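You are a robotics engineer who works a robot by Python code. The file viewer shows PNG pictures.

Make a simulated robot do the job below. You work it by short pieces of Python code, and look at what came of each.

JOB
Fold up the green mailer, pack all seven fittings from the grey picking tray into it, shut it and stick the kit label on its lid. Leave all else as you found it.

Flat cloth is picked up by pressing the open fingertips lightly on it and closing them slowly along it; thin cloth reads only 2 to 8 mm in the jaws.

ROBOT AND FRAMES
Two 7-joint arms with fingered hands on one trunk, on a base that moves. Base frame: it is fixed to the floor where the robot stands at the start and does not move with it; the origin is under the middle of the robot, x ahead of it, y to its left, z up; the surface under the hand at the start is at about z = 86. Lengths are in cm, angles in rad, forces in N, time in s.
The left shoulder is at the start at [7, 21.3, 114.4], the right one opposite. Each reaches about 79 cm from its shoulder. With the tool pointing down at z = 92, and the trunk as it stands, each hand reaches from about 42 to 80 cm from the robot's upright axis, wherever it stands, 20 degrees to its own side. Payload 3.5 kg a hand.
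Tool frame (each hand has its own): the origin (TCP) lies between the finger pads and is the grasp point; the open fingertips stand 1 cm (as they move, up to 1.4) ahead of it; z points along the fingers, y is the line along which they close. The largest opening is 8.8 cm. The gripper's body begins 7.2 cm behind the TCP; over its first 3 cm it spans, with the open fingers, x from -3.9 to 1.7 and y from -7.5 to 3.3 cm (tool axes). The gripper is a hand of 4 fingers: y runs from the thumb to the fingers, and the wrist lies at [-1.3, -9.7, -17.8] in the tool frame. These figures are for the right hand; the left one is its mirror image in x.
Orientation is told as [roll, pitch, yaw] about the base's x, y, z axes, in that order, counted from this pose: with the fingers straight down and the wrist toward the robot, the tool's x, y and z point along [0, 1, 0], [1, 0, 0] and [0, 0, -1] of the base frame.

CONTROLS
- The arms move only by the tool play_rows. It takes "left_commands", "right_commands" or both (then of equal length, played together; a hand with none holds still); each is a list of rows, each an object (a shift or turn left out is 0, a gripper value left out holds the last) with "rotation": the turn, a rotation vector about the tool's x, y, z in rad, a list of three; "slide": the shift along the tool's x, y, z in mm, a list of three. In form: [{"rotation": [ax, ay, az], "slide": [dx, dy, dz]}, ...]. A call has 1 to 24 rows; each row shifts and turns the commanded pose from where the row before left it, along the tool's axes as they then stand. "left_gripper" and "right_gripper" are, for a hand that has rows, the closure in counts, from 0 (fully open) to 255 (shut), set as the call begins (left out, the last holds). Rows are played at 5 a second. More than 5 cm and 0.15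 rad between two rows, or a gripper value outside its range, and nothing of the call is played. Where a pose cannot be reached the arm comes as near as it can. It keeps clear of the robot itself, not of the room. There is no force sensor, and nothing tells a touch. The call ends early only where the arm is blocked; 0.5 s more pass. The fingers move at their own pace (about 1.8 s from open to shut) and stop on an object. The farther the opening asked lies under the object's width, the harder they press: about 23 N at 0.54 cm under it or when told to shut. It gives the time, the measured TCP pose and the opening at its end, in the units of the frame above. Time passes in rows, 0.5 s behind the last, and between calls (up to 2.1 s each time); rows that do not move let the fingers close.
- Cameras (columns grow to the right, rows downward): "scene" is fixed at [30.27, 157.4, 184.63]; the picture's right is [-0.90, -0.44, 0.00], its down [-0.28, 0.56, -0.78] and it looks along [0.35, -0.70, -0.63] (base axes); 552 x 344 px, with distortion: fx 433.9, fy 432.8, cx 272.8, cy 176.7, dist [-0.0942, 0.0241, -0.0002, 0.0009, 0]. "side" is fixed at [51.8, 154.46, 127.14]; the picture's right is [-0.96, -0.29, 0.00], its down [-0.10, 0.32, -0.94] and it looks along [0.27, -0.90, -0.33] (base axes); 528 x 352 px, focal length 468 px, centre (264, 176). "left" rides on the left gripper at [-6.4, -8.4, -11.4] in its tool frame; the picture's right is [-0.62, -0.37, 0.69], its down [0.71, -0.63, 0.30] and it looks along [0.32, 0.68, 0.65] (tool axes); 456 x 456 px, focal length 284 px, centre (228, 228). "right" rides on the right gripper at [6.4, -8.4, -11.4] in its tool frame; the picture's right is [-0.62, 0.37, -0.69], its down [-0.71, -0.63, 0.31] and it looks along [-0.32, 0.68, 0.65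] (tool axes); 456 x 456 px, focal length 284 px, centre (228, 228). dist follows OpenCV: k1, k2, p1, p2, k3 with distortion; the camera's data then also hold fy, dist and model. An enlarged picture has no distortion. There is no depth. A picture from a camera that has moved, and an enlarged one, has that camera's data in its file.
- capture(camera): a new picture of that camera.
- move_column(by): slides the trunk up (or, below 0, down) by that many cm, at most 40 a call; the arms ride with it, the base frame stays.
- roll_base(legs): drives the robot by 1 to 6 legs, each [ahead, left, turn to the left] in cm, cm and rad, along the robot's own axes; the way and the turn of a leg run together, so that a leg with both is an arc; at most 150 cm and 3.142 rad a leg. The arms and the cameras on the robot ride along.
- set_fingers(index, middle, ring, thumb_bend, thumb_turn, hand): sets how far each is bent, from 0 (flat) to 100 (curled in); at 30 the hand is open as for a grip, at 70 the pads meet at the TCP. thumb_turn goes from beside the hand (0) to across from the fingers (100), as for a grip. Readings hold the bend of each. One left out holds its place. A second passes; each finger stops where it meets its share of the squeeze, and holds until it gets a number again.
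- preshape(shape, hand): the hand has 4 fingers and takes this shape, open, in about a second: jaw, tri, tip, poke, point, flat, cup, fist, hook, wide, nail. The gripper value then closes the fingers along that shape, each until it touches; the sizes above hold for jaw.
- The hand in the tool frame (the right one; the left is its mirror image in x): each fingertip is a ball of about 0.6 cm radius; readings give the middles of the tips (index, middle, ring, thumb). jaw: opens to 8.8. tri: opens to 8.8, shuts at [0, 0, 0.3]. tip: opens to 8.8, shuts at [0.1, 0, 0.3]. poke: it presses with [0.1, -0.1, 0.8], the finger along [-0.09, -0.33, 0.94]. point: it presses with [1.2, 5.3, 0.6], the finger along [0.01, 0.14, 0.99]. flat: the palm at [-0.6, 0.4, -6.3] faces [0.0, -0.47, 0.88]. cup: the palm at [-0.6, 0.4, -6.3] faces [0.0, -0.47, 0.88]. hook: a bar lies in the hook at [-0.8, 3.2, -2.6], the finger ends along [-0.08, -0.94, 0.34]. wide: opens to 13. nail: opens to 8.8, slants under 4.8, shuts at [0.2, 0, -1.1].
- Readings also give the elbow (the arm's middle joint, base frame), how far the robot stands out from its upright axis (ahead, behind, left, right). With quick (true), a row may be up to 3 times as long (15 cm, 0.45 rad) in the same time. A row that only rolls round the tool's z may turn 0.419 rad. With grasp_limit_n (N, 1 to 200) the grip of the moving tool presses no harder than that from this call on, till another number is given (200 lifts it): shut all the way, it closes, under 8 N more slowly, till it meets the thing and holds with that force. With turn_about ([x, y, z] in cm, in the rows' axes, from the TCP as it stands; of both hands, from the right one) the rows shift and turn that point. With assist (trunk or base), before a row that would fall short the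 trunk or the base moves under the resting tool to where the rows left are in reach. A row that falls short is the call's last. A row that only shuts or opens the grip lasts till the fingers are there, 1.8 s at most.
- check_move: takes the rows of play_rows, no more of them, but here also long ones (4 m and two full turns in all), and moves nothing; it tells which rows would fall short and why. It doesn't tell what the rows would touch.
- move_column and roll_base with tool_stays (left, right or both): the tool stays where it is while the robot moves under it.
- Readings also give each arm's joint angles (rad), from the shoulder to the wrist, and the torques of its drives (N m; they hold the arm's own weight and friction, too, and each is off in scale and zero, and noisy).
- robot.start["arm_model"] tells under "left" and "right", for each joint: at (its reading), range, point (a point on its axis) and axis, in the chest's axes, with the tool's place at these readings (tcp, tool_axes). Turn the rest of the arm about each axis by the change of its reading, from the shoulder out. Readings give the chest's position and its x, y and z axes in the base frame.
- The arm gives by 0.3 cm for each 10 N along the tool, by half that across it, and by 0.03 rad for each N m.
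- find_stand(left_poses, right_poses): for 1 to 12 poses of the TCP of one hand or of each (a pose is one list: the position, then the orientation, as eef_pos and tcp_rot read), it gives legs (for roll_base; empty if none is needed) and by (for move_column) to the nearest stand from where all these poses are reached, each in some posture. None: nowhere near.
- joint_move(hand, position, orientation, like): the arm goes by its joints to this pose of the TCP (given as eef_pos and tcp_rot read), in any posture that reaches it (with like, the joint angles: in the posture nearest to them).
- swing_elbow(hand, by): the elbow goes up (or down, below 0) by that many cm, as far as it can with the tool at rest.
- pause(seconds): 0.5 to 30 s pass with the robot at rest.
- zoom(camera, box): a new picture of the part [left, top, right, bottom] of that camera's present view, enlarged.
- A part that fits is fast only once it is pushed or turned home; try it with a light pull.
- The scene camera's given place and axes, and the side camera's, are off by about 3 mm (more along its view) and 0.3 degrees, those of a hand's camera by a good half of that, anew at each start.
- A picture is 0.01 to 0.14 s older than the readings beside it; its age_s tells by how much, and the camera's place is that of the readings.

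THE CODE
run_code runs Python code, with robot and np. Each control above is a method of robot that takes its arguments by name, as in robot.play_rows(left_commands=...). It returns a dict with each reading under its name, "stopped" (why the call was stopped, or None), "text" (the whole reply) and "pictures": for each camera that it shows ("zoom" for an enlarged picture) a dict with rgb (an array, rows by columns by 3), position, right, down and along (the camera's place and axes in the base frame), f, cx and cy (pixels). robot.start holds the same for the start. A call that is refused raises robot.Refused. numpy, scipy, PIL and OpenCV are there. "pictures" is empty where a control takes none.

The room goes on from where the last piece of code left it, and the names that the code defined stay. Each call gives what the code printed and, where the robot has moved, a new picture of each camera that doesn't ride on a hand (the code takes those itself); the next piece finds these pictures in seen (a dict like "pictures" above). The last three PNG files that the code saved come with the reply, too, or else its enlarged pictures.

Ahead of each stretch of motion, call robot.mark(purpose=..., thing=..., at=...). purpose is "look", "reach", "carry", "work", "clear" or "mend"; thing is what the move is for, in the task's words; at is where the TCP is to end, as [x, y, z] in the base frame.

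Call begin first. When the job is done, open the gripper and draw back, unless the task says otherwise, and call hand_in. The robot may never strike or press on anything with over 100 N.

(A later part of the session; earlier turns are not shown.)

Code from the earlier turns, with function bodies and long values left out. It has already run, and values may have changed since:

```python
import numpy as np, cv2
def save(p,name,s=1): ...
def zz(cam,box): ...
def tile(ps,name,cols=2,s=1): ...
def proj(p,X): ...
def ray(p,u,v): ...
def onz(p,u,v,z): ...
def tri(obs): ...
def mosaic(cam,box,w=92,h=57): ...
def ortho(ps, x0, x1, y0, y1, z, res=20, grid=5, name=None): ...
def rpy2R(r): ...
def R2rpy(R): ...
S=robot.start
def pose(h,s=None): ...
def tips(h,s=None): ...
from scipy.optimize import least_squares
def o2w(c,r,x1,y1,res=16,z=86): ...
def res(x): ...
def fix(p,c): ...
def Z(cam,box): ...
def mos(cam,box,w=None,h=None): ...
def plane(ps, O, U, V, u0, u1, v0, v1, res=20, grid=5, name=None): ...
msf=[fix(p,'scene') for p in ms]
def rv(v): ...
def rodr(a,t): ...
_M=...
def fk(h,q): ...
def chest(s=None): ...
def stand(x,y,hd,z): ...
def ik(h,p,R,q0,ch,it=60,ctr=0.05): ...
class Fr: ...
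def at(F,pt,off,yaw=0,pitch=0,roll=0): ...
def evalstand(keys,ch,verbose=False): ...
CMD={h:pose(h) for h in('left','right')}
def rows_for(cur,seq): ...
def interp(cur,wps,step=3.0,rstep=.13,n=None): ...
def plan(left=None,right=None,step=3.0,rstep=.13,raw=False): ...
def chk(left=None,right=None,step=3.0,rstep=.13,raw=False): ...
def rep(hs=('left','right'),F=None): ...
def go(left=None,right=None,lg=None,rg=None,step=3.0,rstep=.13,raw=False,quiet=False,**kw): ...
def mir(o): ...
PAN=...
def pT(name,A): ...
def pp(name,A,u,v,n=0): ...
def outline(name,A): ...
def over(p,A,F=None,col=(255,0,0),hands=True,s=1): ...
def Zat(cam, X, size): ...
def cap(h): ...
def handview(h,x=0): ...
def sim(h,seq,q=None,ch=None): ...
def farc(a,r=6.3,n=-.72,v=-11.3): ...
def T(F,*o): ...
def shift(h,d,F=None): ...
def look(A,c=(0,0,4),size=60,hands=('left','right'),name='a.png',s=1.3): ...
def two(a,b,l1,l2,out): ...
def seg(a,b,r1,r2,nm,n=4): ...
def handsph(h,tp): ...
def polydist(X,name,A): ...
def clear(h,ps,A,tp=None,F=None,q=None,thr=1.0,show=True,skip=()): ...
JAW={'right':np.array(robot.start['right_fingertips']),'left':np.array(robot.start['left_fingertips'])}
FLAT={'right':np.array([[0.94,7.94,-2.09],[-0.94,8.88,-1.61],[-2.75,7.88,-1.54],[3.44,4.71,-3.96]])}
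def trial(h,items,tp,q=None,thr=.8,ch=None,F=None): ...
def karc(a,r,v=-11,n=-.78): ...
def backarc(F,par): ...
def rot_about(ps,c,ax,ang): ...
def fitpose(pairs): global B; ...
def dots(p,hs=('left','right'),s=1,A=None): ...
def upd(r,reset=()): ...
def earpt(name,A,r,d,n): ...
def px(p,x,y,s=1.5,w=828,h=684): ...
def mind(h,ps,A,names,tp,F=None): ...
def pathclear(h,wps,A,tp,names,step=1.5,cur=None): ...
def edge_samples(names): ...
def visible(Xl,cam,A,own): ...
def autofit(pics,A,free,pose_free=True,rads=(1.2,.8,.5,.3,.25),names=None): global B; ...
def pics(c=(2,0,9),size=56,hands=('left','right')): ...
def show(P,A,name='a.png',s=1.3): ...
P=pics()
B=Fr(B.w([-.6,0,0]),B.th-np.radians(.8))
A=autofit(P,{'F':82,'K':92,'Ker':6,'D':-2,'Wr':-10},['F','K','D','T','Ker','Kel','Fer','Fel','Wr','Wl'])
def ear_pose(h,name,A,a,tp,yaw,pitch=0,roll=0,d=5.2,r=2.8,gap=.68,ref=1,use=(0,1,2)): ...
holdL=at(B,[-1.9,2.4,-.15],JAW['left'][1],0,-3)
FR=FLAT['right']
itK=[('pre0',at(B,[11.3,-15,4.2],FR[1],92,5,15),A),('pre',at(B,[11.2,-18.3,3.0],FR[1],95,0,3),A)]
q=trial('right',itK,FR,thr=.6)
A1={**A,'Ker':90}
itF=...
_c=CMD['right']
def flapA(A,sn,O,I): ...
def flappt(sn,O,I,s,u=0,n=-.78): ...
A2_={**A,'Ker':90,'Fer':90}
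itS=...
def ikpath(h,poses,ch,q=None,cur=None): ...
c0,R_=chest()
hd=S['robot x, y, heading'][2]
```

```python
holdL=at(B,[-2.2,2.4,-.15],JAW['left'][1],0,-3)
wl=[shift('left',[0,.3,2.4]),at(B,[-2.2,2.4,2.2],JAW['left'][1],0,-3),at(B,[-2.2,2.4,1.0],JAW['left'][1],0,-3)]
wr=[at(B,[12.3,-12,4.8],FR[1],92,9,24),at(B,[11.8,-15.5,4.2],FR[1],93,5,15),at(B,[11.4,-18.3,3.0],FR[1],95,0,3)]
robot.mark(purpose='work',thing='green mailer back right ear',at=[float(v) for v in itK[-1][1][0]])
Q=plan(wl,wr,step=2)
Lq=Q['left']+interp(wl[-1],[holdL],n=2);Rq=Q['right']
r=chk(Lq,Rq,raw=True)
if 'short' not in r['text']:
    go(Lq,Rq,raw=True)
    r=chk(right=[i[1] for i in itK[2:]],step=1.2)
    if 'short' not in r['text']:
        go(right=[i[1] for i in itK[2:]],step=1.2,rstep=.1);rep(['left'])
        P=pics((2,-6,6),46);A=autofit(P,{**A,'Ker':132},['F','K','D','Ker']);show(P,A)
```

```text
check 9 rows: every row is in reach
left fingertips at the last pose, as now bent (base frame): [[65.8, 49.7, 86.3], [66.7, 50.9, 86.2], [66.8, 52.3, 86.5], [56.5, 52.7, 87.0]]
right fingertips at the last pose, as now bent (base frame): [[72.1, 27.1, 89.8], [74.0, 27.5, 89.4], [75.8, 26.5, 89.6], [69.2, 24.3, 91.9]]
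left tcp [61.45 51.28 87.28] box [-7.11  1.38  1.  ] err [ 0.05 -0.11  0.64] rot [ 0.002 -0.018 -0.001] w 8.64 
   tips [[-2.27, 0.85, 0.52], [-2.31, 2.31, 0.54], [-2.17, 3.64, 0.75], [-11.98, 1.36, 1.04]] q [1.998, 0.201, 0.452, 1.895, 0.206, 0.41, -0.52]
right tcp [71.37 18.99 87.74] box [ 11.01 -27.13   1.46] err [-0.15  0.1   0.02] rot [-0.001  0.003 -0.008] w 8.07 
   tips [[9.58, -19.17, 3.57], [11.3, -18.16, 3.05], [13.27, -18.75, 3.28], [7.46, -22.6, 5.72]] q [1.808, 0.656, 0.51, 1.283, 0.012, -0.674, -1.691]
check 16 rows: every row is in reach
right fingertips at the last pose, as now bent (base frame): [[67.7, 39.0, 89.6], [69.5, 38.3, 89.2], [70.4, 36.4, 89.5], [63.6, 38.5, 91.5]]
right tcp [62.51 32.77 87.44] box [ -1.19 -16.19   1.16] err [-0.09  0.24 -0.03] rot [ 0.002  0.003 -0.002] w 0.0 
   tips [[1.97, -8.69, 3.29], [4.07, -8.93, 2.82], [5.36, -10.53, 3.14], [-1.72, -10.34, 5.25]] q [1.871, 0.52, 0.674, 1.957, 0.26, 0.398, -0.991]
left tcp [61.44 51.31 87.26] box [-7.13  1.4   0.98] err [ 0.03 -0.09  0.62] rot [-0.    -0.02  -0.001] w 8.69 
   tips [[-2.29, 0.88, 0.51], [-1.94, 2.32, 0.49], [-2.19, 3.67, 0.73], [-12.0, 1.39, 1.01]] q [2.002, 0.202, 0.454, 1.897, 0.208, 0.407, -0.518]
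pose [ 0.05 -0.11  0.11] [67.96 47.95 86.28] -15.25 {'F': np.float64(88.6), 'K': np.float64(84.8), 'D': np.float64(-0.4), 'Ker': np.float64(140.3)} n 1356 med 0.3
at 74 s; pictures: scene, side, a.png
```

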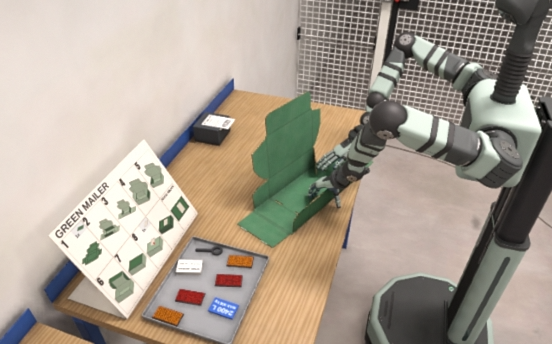

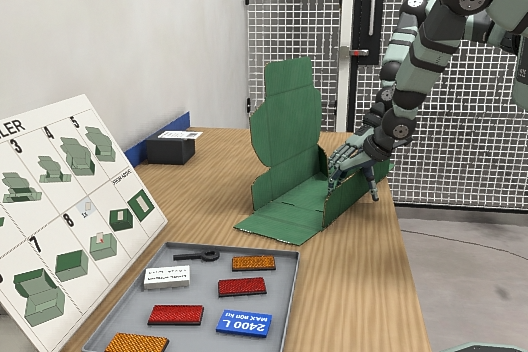

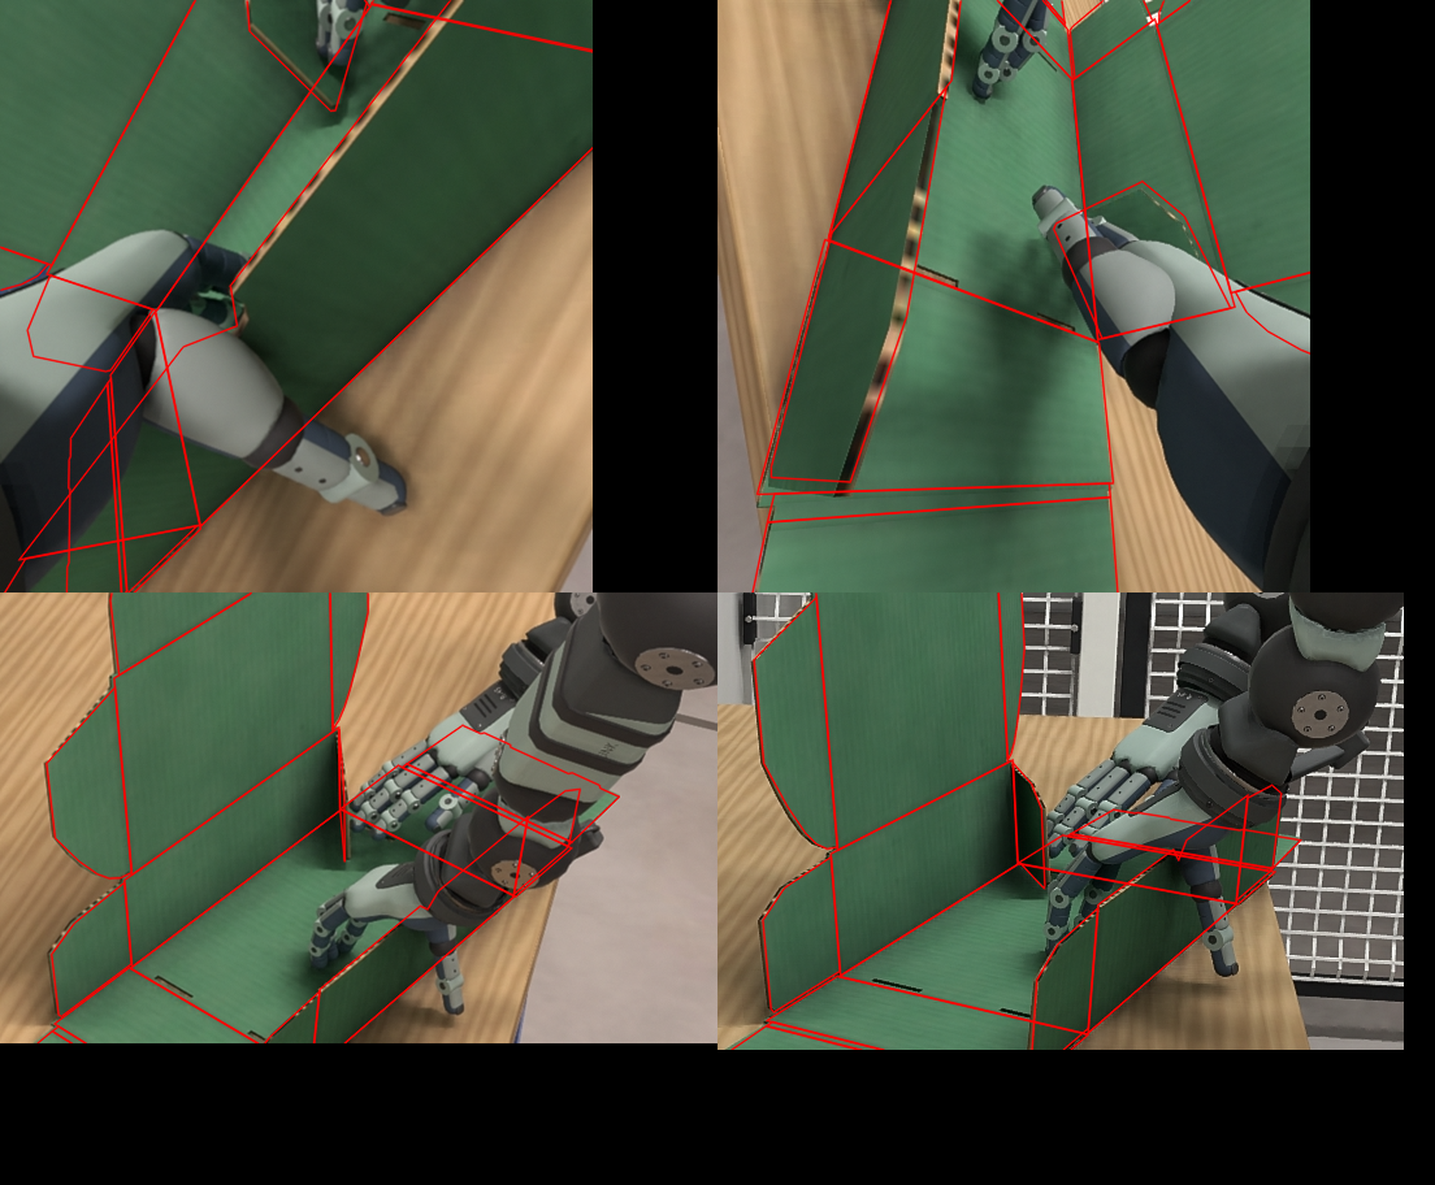

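```python
A1={**A,'Ker':92,'K':86}
itF=[('o0',ear_pose('right','Ker',A,112,FR,66,gap=.9)[0],{**A,'Ker':112}),('o1',at(B,[2.4,-14.2,3.2],FR[1],72),A1),('o2',at(B,[-1,-19.5,3.4],FR[1],80),A1),('o3',at(B,[-5.5,-23,3.4],FR[1],86),A1),('o4',at(B,[-11.2,-22.4,3.2],FR[1],88),A1),('o5',at(B,[-11.8,-18.8,2.9],FR[1],86),A1)]
for a,y in[(0,84),(20,84),(42,86),(65,89),(85,94),(105,98),(122,101),(135,102)]:
    ps,A2=ear_pose('right','Fer',A1,a,FR,y);itF.append((str(a),ps,A2))
trial('right',itF,FR,thr=.5)
robot.mark(purpose='work',thing='green mailer front right ear',at=[float(v) for v in itF[-1][1][0]])
r=chk(right=[i[1] for i in itF],step=2)
if 'short' not in r['text']:
    go(right=[i[1] for i in itF[:6]],step=2.5,quiet=True)
    P=pics((2,-6,6),46);A=autofit(P,A1,['F','K','D','Ker']);show(P,A,'b.png')
    go(right=[i[1] for i in itF[6:]],step=1.2,rstep=.1);rep(['left'])
    P=pics((2,-6,6),46);A=autofit(P,{**A,'Fer':135},['F','K','D','Ker','Fer']);show(P,A)
```

```text
o0 ik 0.0/0.53 ['Ker:midT 0.1']
o1 ik 0.0/0.51 []
o2 ik 0.0/0.42 []
o3 ik 0.0/0.31 []
o4 ik 0.0/0.15 []
o5 ik 0.0/0.14 []
0 ik 0.0/0.17 ['Fer:ringT -0.1']
20 ik 0.0/0.24 ['Fer:ringT -0.1']
42 ik 0.0/0.35 ['Fer:ringT -0.1']
65 ik 0.0/0.46 ['Fer:midT -0.1']
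85 ik 0.0/0.57 ['Fer:midT -0.1']
105 ik 0.0/0.65 ['Fer:midT -0.1']
122 ik 0.0/0.70 ['Fer:midT -0.1']
135 ik 0.0/0.71 ['Fer:idxT -0.1']
check 22 rows: every row is in reach
right fingertips at the last pose, as now bent (base frame): [[59.7, 39.3, 89.7], [61.6, 40.1, 89.3], [63.5, 39.2, 89.6], [57.1, 36.2, 91.6]]
pose [ 0.03  0.02 -0.03] [67.99 47.97 86.28] -15.28 {'F': np.float64(87.3), 'K': np.float64(84.3), 'D': np.float64(-0.4), 'Ker': np.float64(96.7)} n 1337 med 0.31
right tcp [60.32 31.1  87.43] box [ -2.95 -18.29   1.15] err [ 0.09  0.13 -0.15] rot [ 0.002  0.    -0.006] w 8.06 
   tips [[-5.44, -10.72, 3.1], [-3.81, -9.5, 2.58], [-1.95, -9.68, 3.18], [-7.26, -14.29, 5.24]] q [1.913, 0.565, 0.553, 1.827, 0.063, -0.195, -1.677]
left tcp [61.54 51.32 87.3 ] box [-7.1   1.54  1.02] err [ 0.13 -0.05  0.66] rot [ 0.002 -0.021  0.001] w 8.67 
   tips [[-2.26, 1.02, 0.56], [-2.1, 2.44, 0.57], [-2.17, 3.81, 0.78], [-11.97, 1.52, 1.04]] q [2.007, 0.202, 0.454, 1.899, 0.209, 0.407, -0.517]
pose [-0.    0.02  0.29] [67.99 47.98 86.28] -14.99 {'F': np.float64(90.0), 'K': np.float64(84.5), 'D': np.float64(-1.0), 'Ker': np.float64(95.6), 'Fer': np.float64(136.8)} n 1330 med 0.35
at 80 s; pictures: scene, side, b.png, a.png
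```

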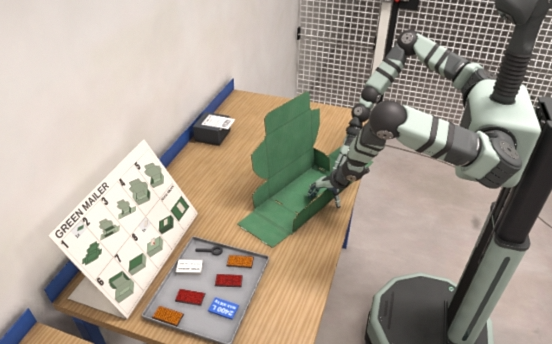

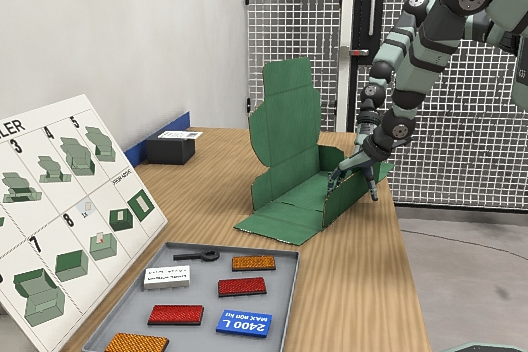

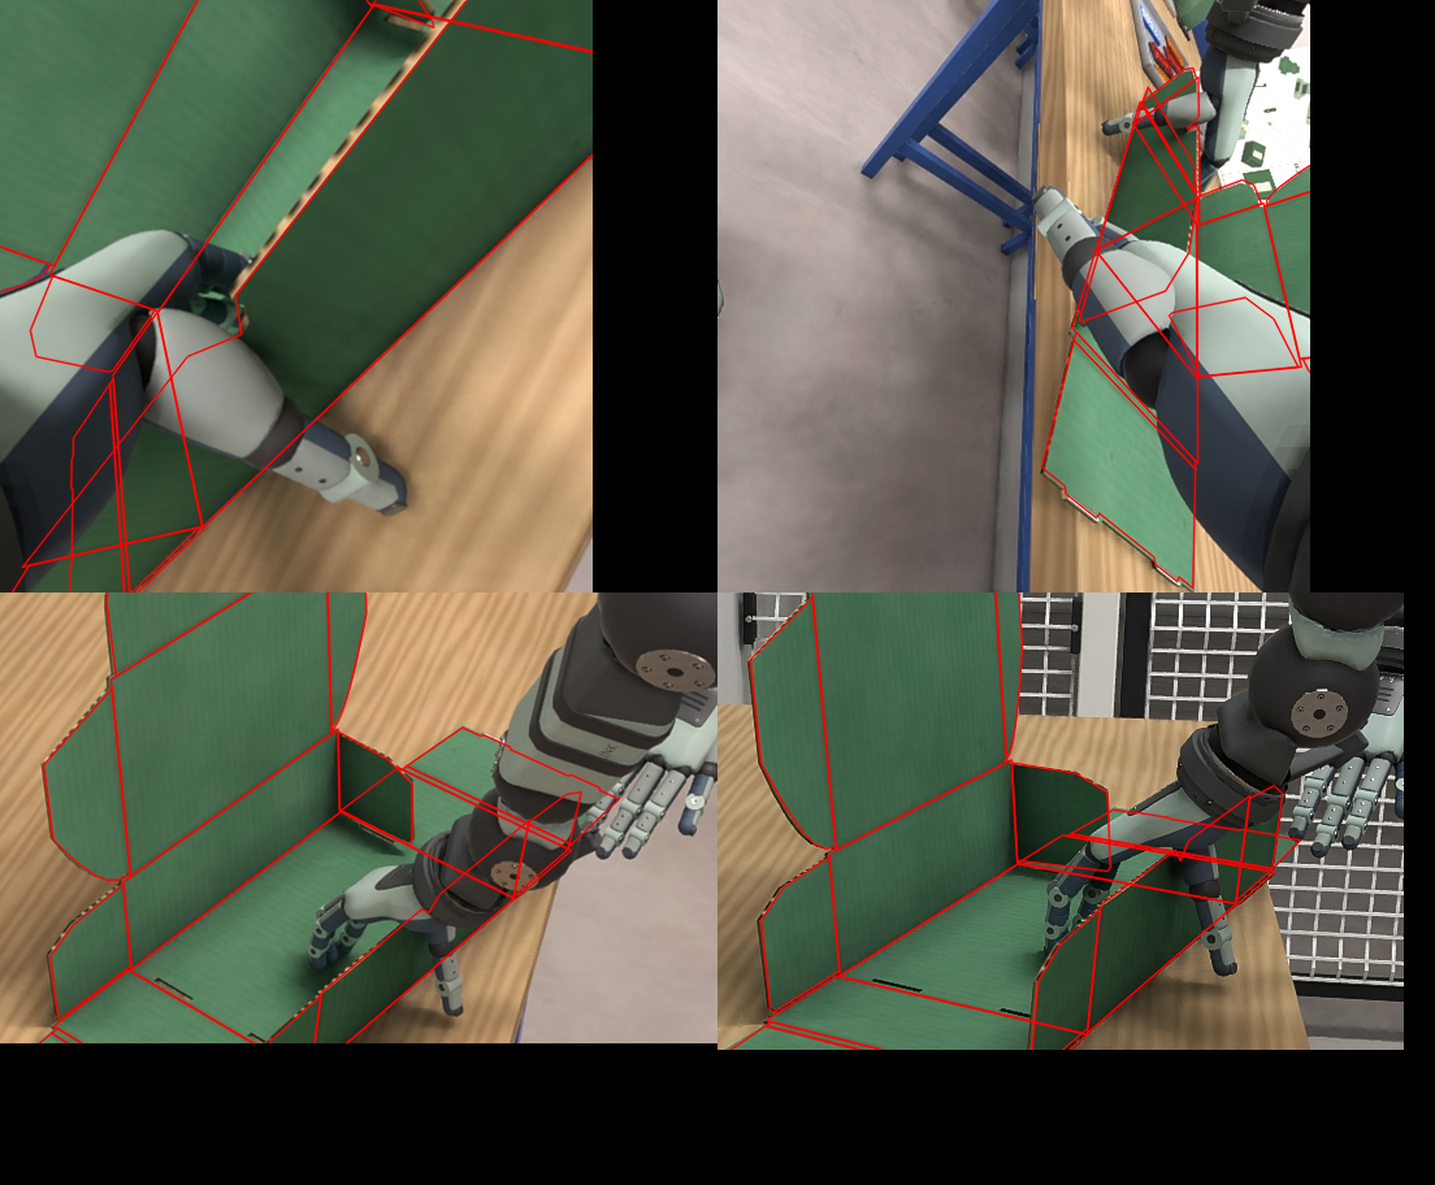

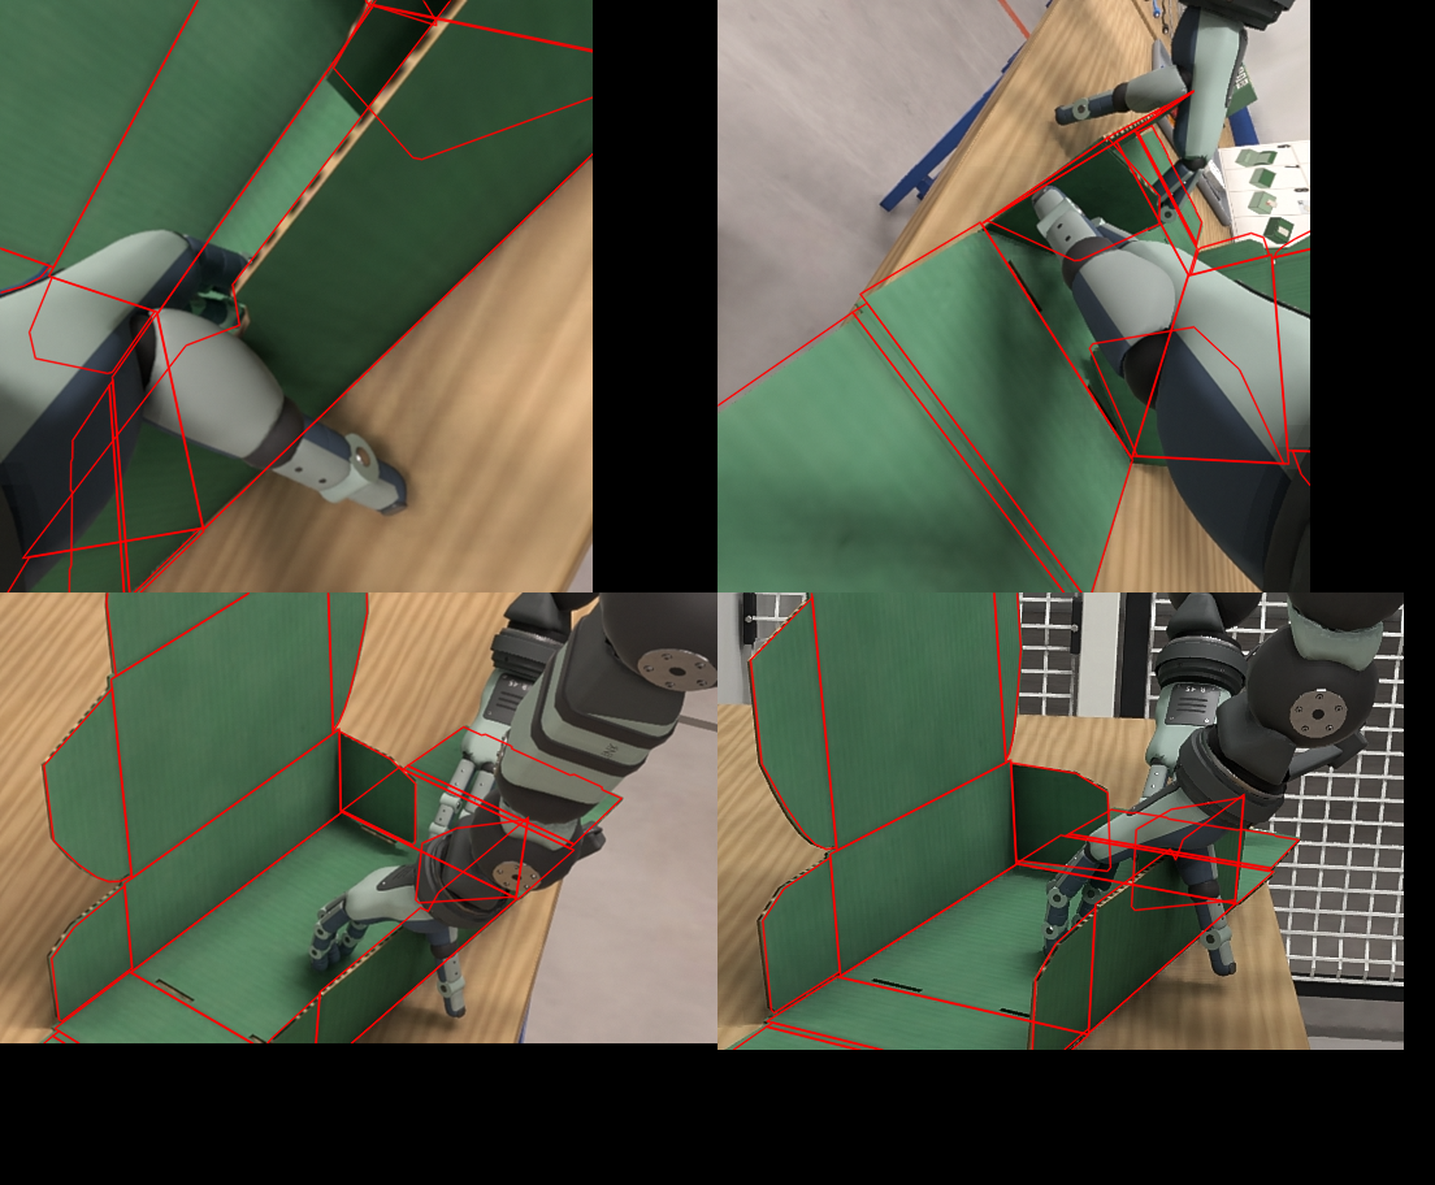

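```python
o=ortho(msf,44,70,0,60,86.1,res=20,name='b.png')
A2_={**A,'Ker':95,'Fer':93}
itS=[('r',ear_pose('right','Fer',A,110,FR,99,gap=.9)[0],{**A,'Fer':110}),('s0',at(B,[-4,-16,3.6],FR[1],95),A2_),('s1',at(B,[-7,-27,3.5],FR[1],80,5),A2_),('s1b',at(B,[-9.6,-29.6,1.5],FR[1],72,8),A2_),('s2',at(B,[-9.8,-29.6,-1.5],FR[1],70,10),A2_)]
trial('right',itS,FR,thr=1.2)
robot.mark(purpose='reach',thing='green mailer right side flap',at=[float(v) for v in itS[-1][1][0]])
r=chk(right=[i[1] for i in itS],step=2.5)
if 'short' not in r['text']:
    go(right=[i[1] for i in itS],step=2.5)
    P=pics((-2,-16,3),46);A=autofit(P,A2_,['F','K','D','Ker','Fer','Or']);tile([dots(p,('right',),A=A) for p in P],'a.png',2,1.3)
```

```text
r ik 0.0/0.67 ['Ker:ringT 1.2', 'Fer:midT 0.1']
s0 ik 0.0/0.50 []
s1 ik 0.0/0.22 []
s1b ik 0.0/0.15 []
s2 ik 0.0/0.24 []
check 11 rows: every row is in reach
right fingertips at the last pose, as now bent (base frame): [[48.8, 22.4, 85.0], [50.7, 22.0, 84.6], [51.8, 20.5, 85.1], [44.7, 21.0, 86.5]]
right tcp [45.18 15.86 82.05] box [-13.73 -36.93  -4.23] err [-0.15  0.31  0.4 ] rot [-0.005  0.004 -0.005] w 0.0 
   tips [[-11.97, -29.42, -0.81], [-9.94, -29.41, -1.48], [-8.47, -30.58, -0.88], [-15.51, -31.95, 0.6]] q [2.553, 1.571, -0.503, 2.295, -0.136, 0.168, -2.292]
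pose [-0.   -0.37 -0.09] [67.89 47.62 86.28] -15.08 {'F': np.float64(90.2), 'K': np.float64(84.7), 'D': np.float64(-2.7), 'Ker': np.float64(99.7), 'Fer': np.float64(92.5), 'Or': np.float64(-0.2)} n 1141 med 0.29
at 83 s; pictures: scene, side, b.png, a.png
```

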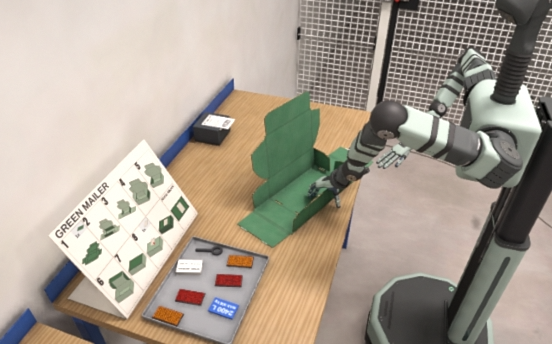

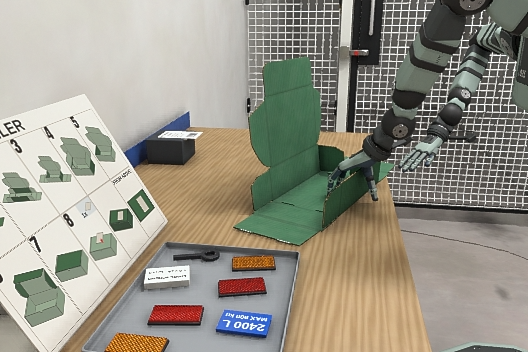

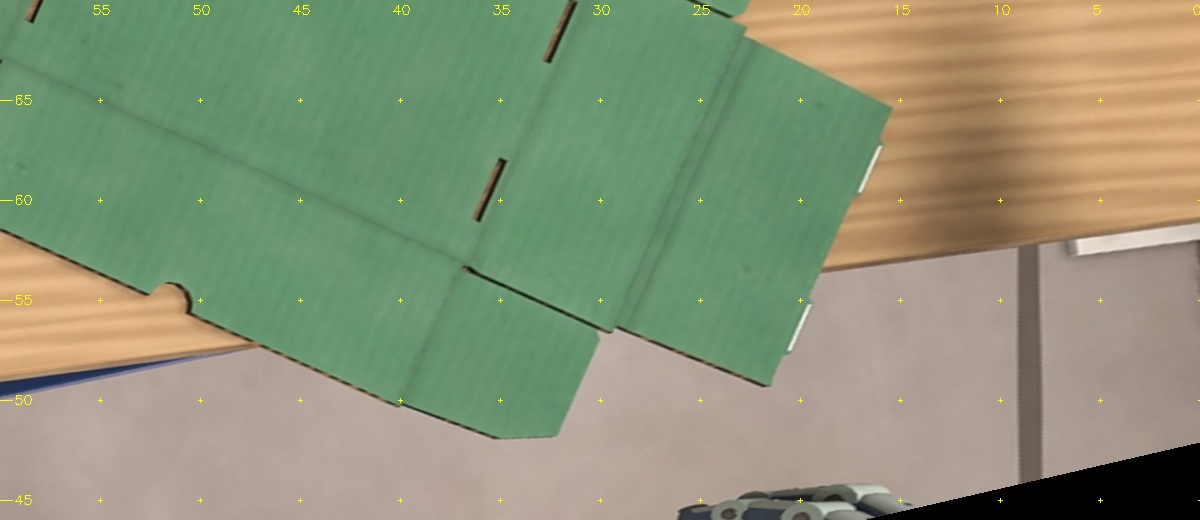

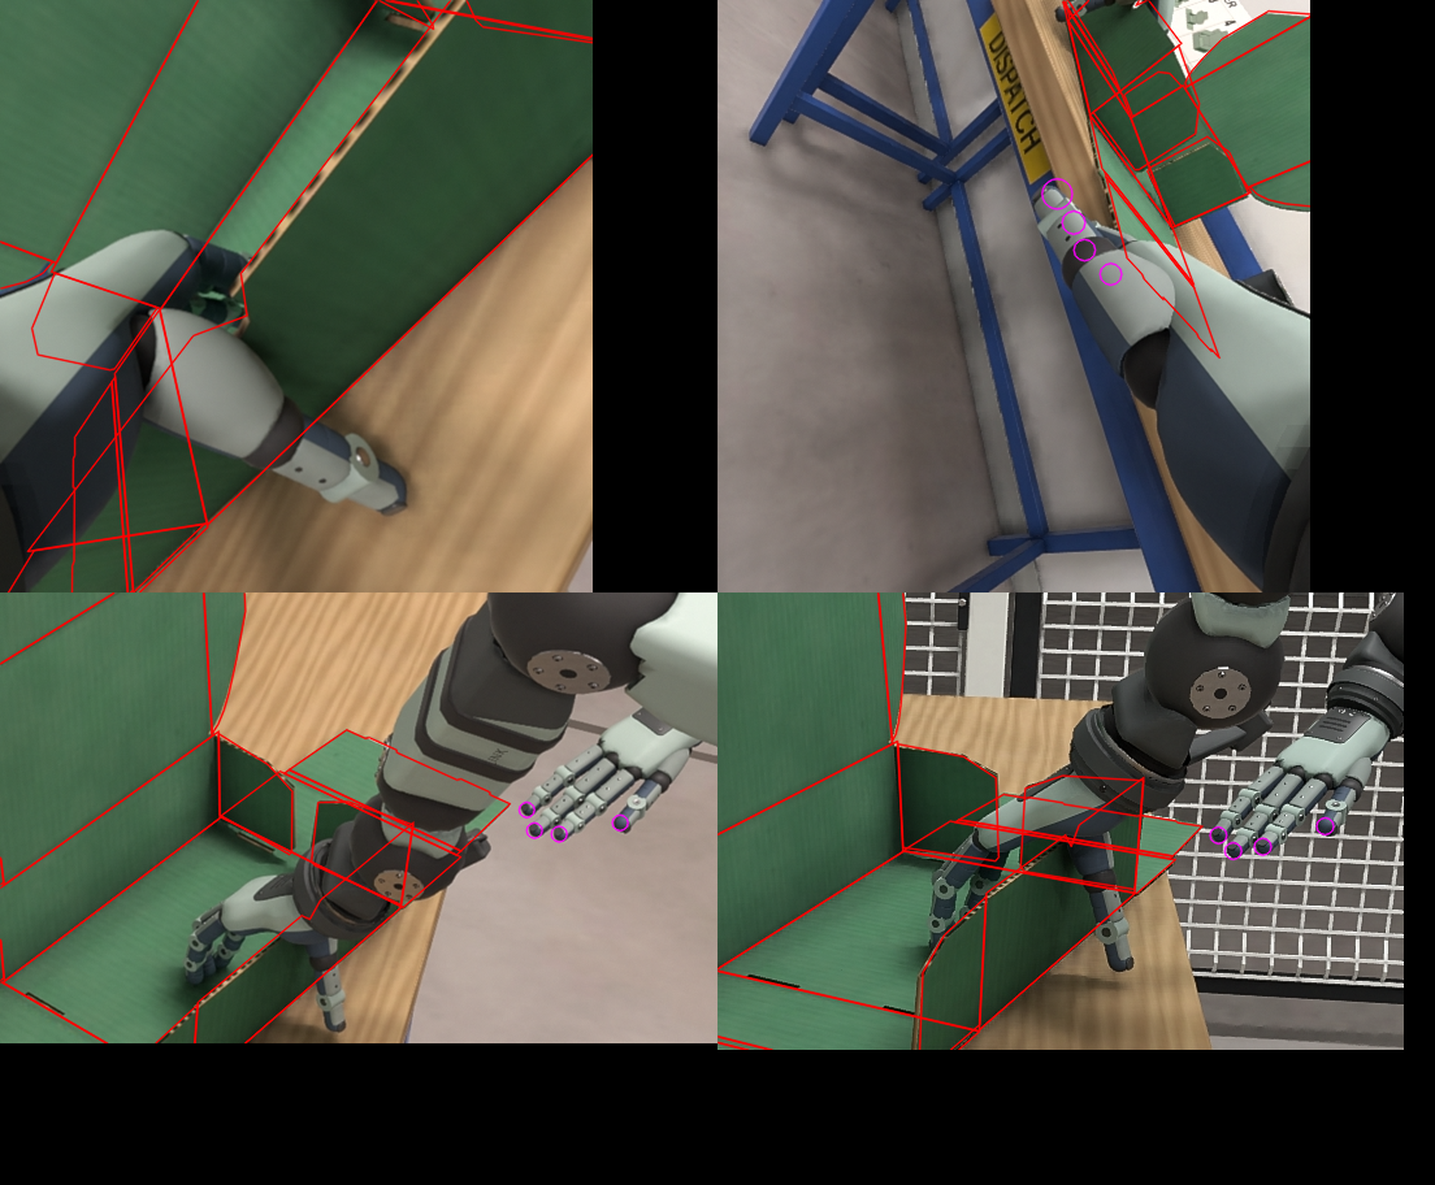

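```python
B=Fr(B.w([0,.2,0]),B.th)
wr=[at(B,[-9,-28.8,-2.0],FR[1],70,10),at(B,[-6.9,-27.1,-1.9],FR[1],70,10),at(B,[-6.8,-26.9,.9],FR[1],70,10)]
for O,I,s,u,y,p in[(13,9,5.2,-5.2,74,10),(22,17,5.1,-3.5,78,9),(33,28,5.1,-2,83,7),(45,40,5.1,-.8,87,5)]:
    wr.append(at(B,flappt('r',O,I,s,u),FR[1],y,p))
print([B.l(w[0]+w[1]@FR[1]).round(1).tolist() for w in wr])
robot.mark(purpose='work',thing='green mailer right side flap',at=[float(v) for v in wr[-1][0]])
r=chk(right=wr,step=1.2)
if 'short' not in r['text']:
    go(right=wr,step=1.2,rstep=.1);rep(['left'])
    P=pics((0,-14,6),46);A=autofit(P,flapA(A,'r',45,40),['K','D','Or','Rr','Ir'],rads=(1.8,1.2,.8,.5,.3));show(P,A)
```

```text
[[-9.0, -28.8, -2.0], [-6.9, -27.1, -1.9], [-6.8, -26.9, 0.9], [-5.2, -26.2, 3.2], [-3.5, -25.1, 5.9], [-2.0, -23.0, 8.9], [-0.8, -19.8, 11.2]]
check 19 rows: right hand would fall short: row 13, 14, 15, 16, 17, 18, 19 (row 13: joint 1 at its end (1 is at the shoulder); short by 1.3 cm and 0.035 rad; another posture of the arm reaches the last pose; with assist the robot looks for a place from which the rows are in reach)
right fingertips at the last pose, as now bent (base frame): [[59.9, 28.9, 98.0], [61.9, 28.9, 97.2], [63.4, 27.8, 97.9], [56.5, 26.3, 99.6]]
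at 83 s; pictures: scene, side
```

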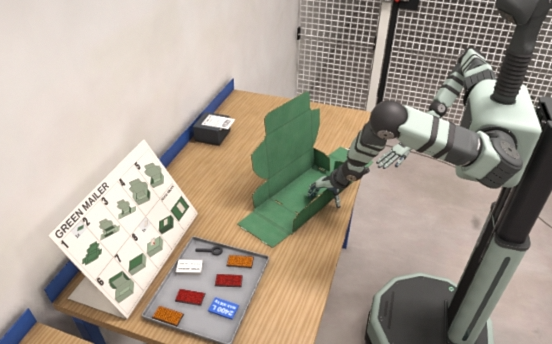

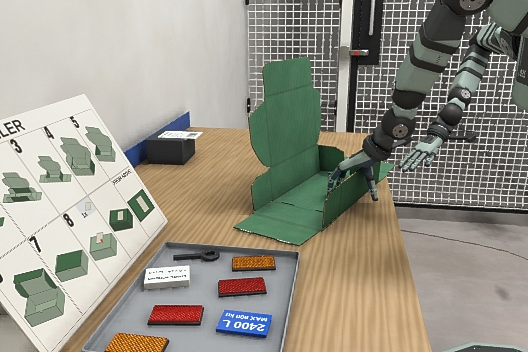

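```python
print(S['right_elbow'],S['right_joint angles'],chest()[0])
def postures(h,ps,n=12,ch=None):
    ch=ch or chest();out=[];rng=np.random.default_rng(0);rg=_M[h]['rg']
    for k in range(n*3):
        q,e,m,pts=ik(h,*ps,rng.uniform(rg[:,0],rg[:,1]),ch,60,ctr=0.0)
        if e<.1 and m>.1: out.append((pts[3].round(1).tolist(),q.round(2).tolist(),round(float(m),2)))
    out.sort(key=lambda t:t[0][2]);return out
for o in postures('right',CMD['right']):print(o)
```

```text
[30.03, -13.99, 118.83] [2.553, 1.571, -0.503, 2.295, -0.136, 0.168, -2.292] [ 13.79  34.87 121.33]
([29.5, -14.2, 118.2], [-0.26, 1.55, 2.32, 2.27, -0.12, 0.15, -2.29], 0.24)
([29.5, -14.3, 118.2], [2.83, 1.59, -0.77, 2.27, -0.12, 0.15, -2.3], 0.13)
([29.6, -14.2, 118.2], [-0.04, 1.56, 2.1, 2.27, -0.13, 0.15, -2.29], 0.24)
([29.7, -14.2, 118.3], [0.14, 1.56, 1.91, 2.27, -0.13, 0.15, -2.29], 0.24)
([29.9, -14.2, 118.4], [0.91, 1.56, 1.13, 2.27, -0.14, 0.15, -2.29], 0.24)
([29.9, -14.2, 118.4], [0.83, 1.56, 1.22, 2.27, -0.14, 0.15, -2.29], 0.24)
([30.3, -14.1, 118.6], [1.54, 1.55, 0.49, 2.27, -0.16, 0.15, -2.29], 0.24)
([49.3, -0.4, 120.3], [1.64, 0.65, -0.4, 2.23, -1.27, 0.28, -2.08], 0.2)
([48.0, -2.3, 121.0], [1.69, 0.74, -0.35, 2.24, -1.16, 0.26, -2.09], 0.28)
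at 83 s; pictures: none, as the robot has not moved
```

```python
def flap_path(ys,ps):
    w=[at(B,[-9,-28.8,-2.0],FR[1],ys[0],ps[0]),at(B,[-6.9,-27.1,-1.9],FR[1],ys[1],ps[1]),at(B,[-6.8,-26.9,.9],FR[1],ys[2],ps[2])]
    for (O,I,s,u),y,p in zip([(13,9,5.2,-5.2),(22,17,5.1,-3.5),(33,28,5.1,-2),(45,40,5.1,-.8)],ys[3:],ps[3:]):
        w.append(at(B,flappt('r',O,I,s,u),FR[1],y,p))
    return w
for ys,ps in[([70,70,70,70,70,72,78],[10]*7),([74,80,84,90,92,92,92],[10]*7),([70,66,62,60,62,68,76],[10,10,10,10,8,6,4]),([70,70,70,74,78,83,87],[10,8,4,0,-3,-4,-4]),([70,70,70,74,78,83,87],[12,16,18,18,18,16,12])]:
    w=flap_path(ys,ps);r=robot.check_move(right_commands=rows_for(CMD['right'],plan(right=w,step=1.2)['right'][:24]));print(ys,ps,r['text'][:150].split('\n')[0])
```

```text
[70, 70, 70, 70, 70, 72, 78] [10, 10, 10, 10, 10, 10, 10] right hand would fall short: row 14, 15, 16, 17, 18 (row 14: joint 1 at its end (1 is at the shoulder); short by 1.0 cm and 0.017 rad; another posture
[74, 80, 84, 90, 92, 92, 92] [10, 10, 10, 10, 10, 10, 10] right hand would fall short: row 10, 11, 12, 13, 14, 15, 16, 17, 18, 19 (row 10: joint 1 at its end (1 is at the shoulder); short by 1.4 cm and 0.017 
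[70, 66, 62, 60, 62, 68, 76] [10, 10, 10, 10, 8, 6, 4] right hand would fall short: row 13, 14, 15, 16, 17, 18 (row 13: joint 1 at its end (1 is at the shoulder); short by 1.0 cm and 0.017 rad; another pos
[70, 70, 70, 74, 78, 83, 87] [10, 8, 4, 0, -3, -4, -4] right hand would fall short: row 10, 11, 12, 13, 14, 15, 16, 17, 18, 19, 20 (row 10: joint 1 at its end (1 is at the shoulder); short by 1.1 cm and 0.
[70, 70, 70, 74, 78, 83, 87] [12, 16, 18, 18, 18, 16, 12] right hand would fall short: row 15, 16, 17, 18, 19 (row 15: joint 1 at its end (1 is at the shoulder); short by 1.1 cm and 0.035 rad; another posture
at 83 s; pictures: scene, side
```

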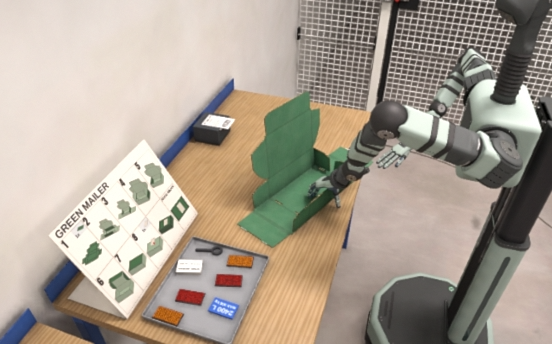

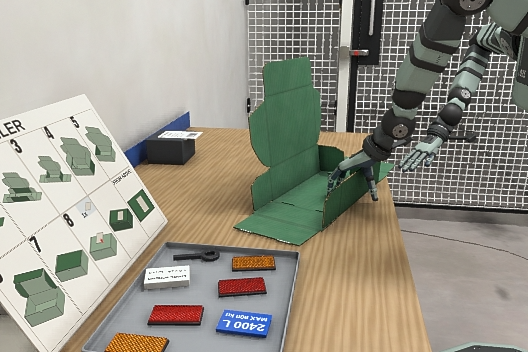

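```python
r=upd(robot.swing_elbow(hand='right',by=6));print(r['stopped'],r['right_elbow'],r['right_joint angles']);rep(['right'])
r=chk(right=wr,step=1.2)
```

```text
None [30.03, -13.99, 118.83] [2.553, 1.571, -0.503, 2.295, -0.134, 0.168, -2.292]
right tcp [45.21 15.88 82.06] box [-13.64 -36.75  -4.22] err [-0.13  0.33  0.41] rot [-0.004  0.002 -0.003] w 0.0 
   tips [[-11.91, -29.24, -0.79], [-9.89, -29.22, -1.46], [-8.42, -30.39, -0.85], [-15.45, -31.79, 0.62]] q [2.553, 1.571, -0.503, 2.295, -0.134, 0.168, -2.292]
check 19 rows: right hand would fall short: row 13, 14, 15, 16, 17, 18, 19 (row 13: joint 1 at its end (1 is at the shoulder); short by 1.3 cm and 0.035 rad; another posture of the arm reaches the last pose; with assist the robot looks for a place from which the rows are in reach)
right fingertips at the last pose, as now bent (base frame): [[59.9, 28.9, 98.0], [61.9, 28.9, 97.2], [63.4, 27.8, 97.9], [56.5, 26.3, 99.6]]
at 84 s; pictures: scene, side
```

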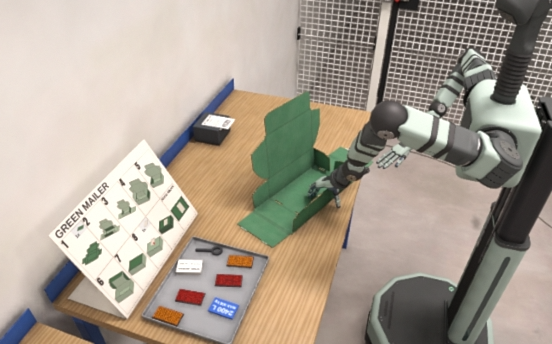

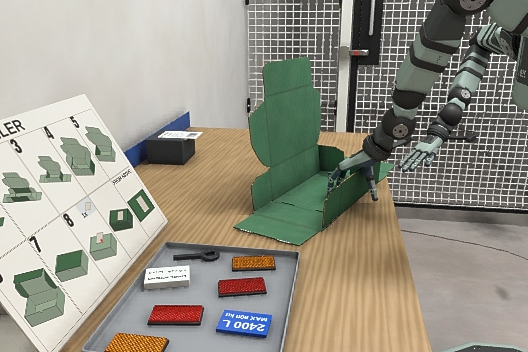

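```python
qn=np.array(S['right_joint angles']);ch=chest()
for seed in([1.6,1.55,.45,2.27,-.15,.15,-2.29],[1.9,1.3,.05,2.27,-.5,.2,-2.25],[1.8,1.15,0,2.27,-.7,.2,-2.2]):
    q,e,m,pts=ik('right',*CMD['right'],seed,ch,60,ctr=0);dev=[]
    p0=fk('right',qn)[0]
    for t in np.linspace(0,1,9): dev.append((ch[1]@(fk('right',qn+(q-qn)*t)[0]-p0)@B.R).round(1).tolist())
    print(q.round(2),round(e,2),pts[3].round(1),dev[2::2])
```

```text
[ 1.59  1.54  0.44  2.27 -0.16  0.15 -2.29] 0.0 [ 30.4 -14.1 118.6] [[0.2, -0.2, -0.1], [0.3, -0.3, -0.2], [0.4, -0.3, -0.3], [0.4, -0.1, -0.5]]
[ 1.91  1.33 -0.04  2.27 -0.42  0.16 -2.23] 0.0 [ 35.5 -12.6 120.8] [[0.5, -1.1, -0.1], [0.8, -1.4, -0.1], [0.8, -1.1, -0.3], [0.4, -0.1, -0.5]]
[ 1.86  1.17 -0.13  2.26 -0.62  0.18 -2.19] 0.0 [ 39.3 -10.6 121.7] [[0.8, -1.7, -0.1], [1.3, -2.3, -0.1], [1.2, -1.7, -0.2], [0.4, -0.1, -0.5]]
at 84 s; pictures: none, as the robot has not moved
```

```python
p,R=CMD['right']
r=upd(robot.joint_move(hand='right',position=[float(v) for v in p],orientation=[float(v) for v in R2rpy(R)],like=[1.85,1.36,.05,2.27,-.4,.16,-2.23]));print(r['stopped'],r['right_elbow']);rep(['right'])
r=chk(right=wr,step=1.2)
if 'short' not in r['text']:
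    go(right=wr,step=1.2,rstep=.1);rep(['left'])
    P=pics((0,-14,6),46);A=autofit(P,flapA(A,'r',45,40),['K','D','Or','Rr','Ir'],rads=(1.8,1.2,.8,.5,.3),pose_free=False);show(P,A)
```

```text
None [34.5, -12.55, 120.64]
right tcp [45.21 15.5  81.71] box [-13.54 -37.12  -4.57] err [-0.03 -0.03  0.06] rot [ 0.004 -0.004 -0.001] w 0.0 
   tips [[-11.86, -29.63, -1.06], [-9.82, -29.6, -1.72], [-8.35, -30.77, -1.11], [-15.4, -32.2, 0.3]] q [1.948, 1.381, -0.059, 2.272, -0.382, 0.154, -2.257]
check 19 rows: every row is in reach
right fingertips at the last pose, as now bent (base frame): [[59.9, 28.7, 97.9], [61.9, 28.7, 97.2], [63.4, 27.6, 97.8], [56.5, 26.2, 99.5]]
right tcp [58.39 20.93 95.09] box [ -2.23 -28.44   8.81] err [-0.04  0.03 -0.  ] rot [-0.004  0.001 -0.001] w 0.0 
   tips [[-2.82, -20.81, 11.15], [-0.86, -19.72, 11.67], [0.92, -20.57, 11.49], [-5.39, -23.82, 13.28]] q [2.377, 0.929, 0.215, 2.124, 0.068, -0.183, -1.663]
left tcp [61.62 51.24 87.52] box [-7.    1.66  1.24] err [ 0.23 -0.11  0.88] rot [ 0.003 -0.022 -0.001] w 8.71 
   tips [[-2.16, 1.11, 0.78], [-2.01, 2.55, 0.76], [-2.05, 3.9, 1.01], [-11.87, 1.67, 1.26]] q [1.998, 0.206, 0.459, 1.892, 0.211, 0.408, -0.522]
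pose [0.06 0.   0.  ] [68.   47.8  86.28] -15.08 {'K': np.float64(84.7), 'D': np.float64(-2.4), 'Or': np.float64(49.6), 'Rr': np.float64(56.3), 'Ir': np.float64(-33.4)} n 1232 med 0.35
at 90 s; pictures: scene, side, a.png
```

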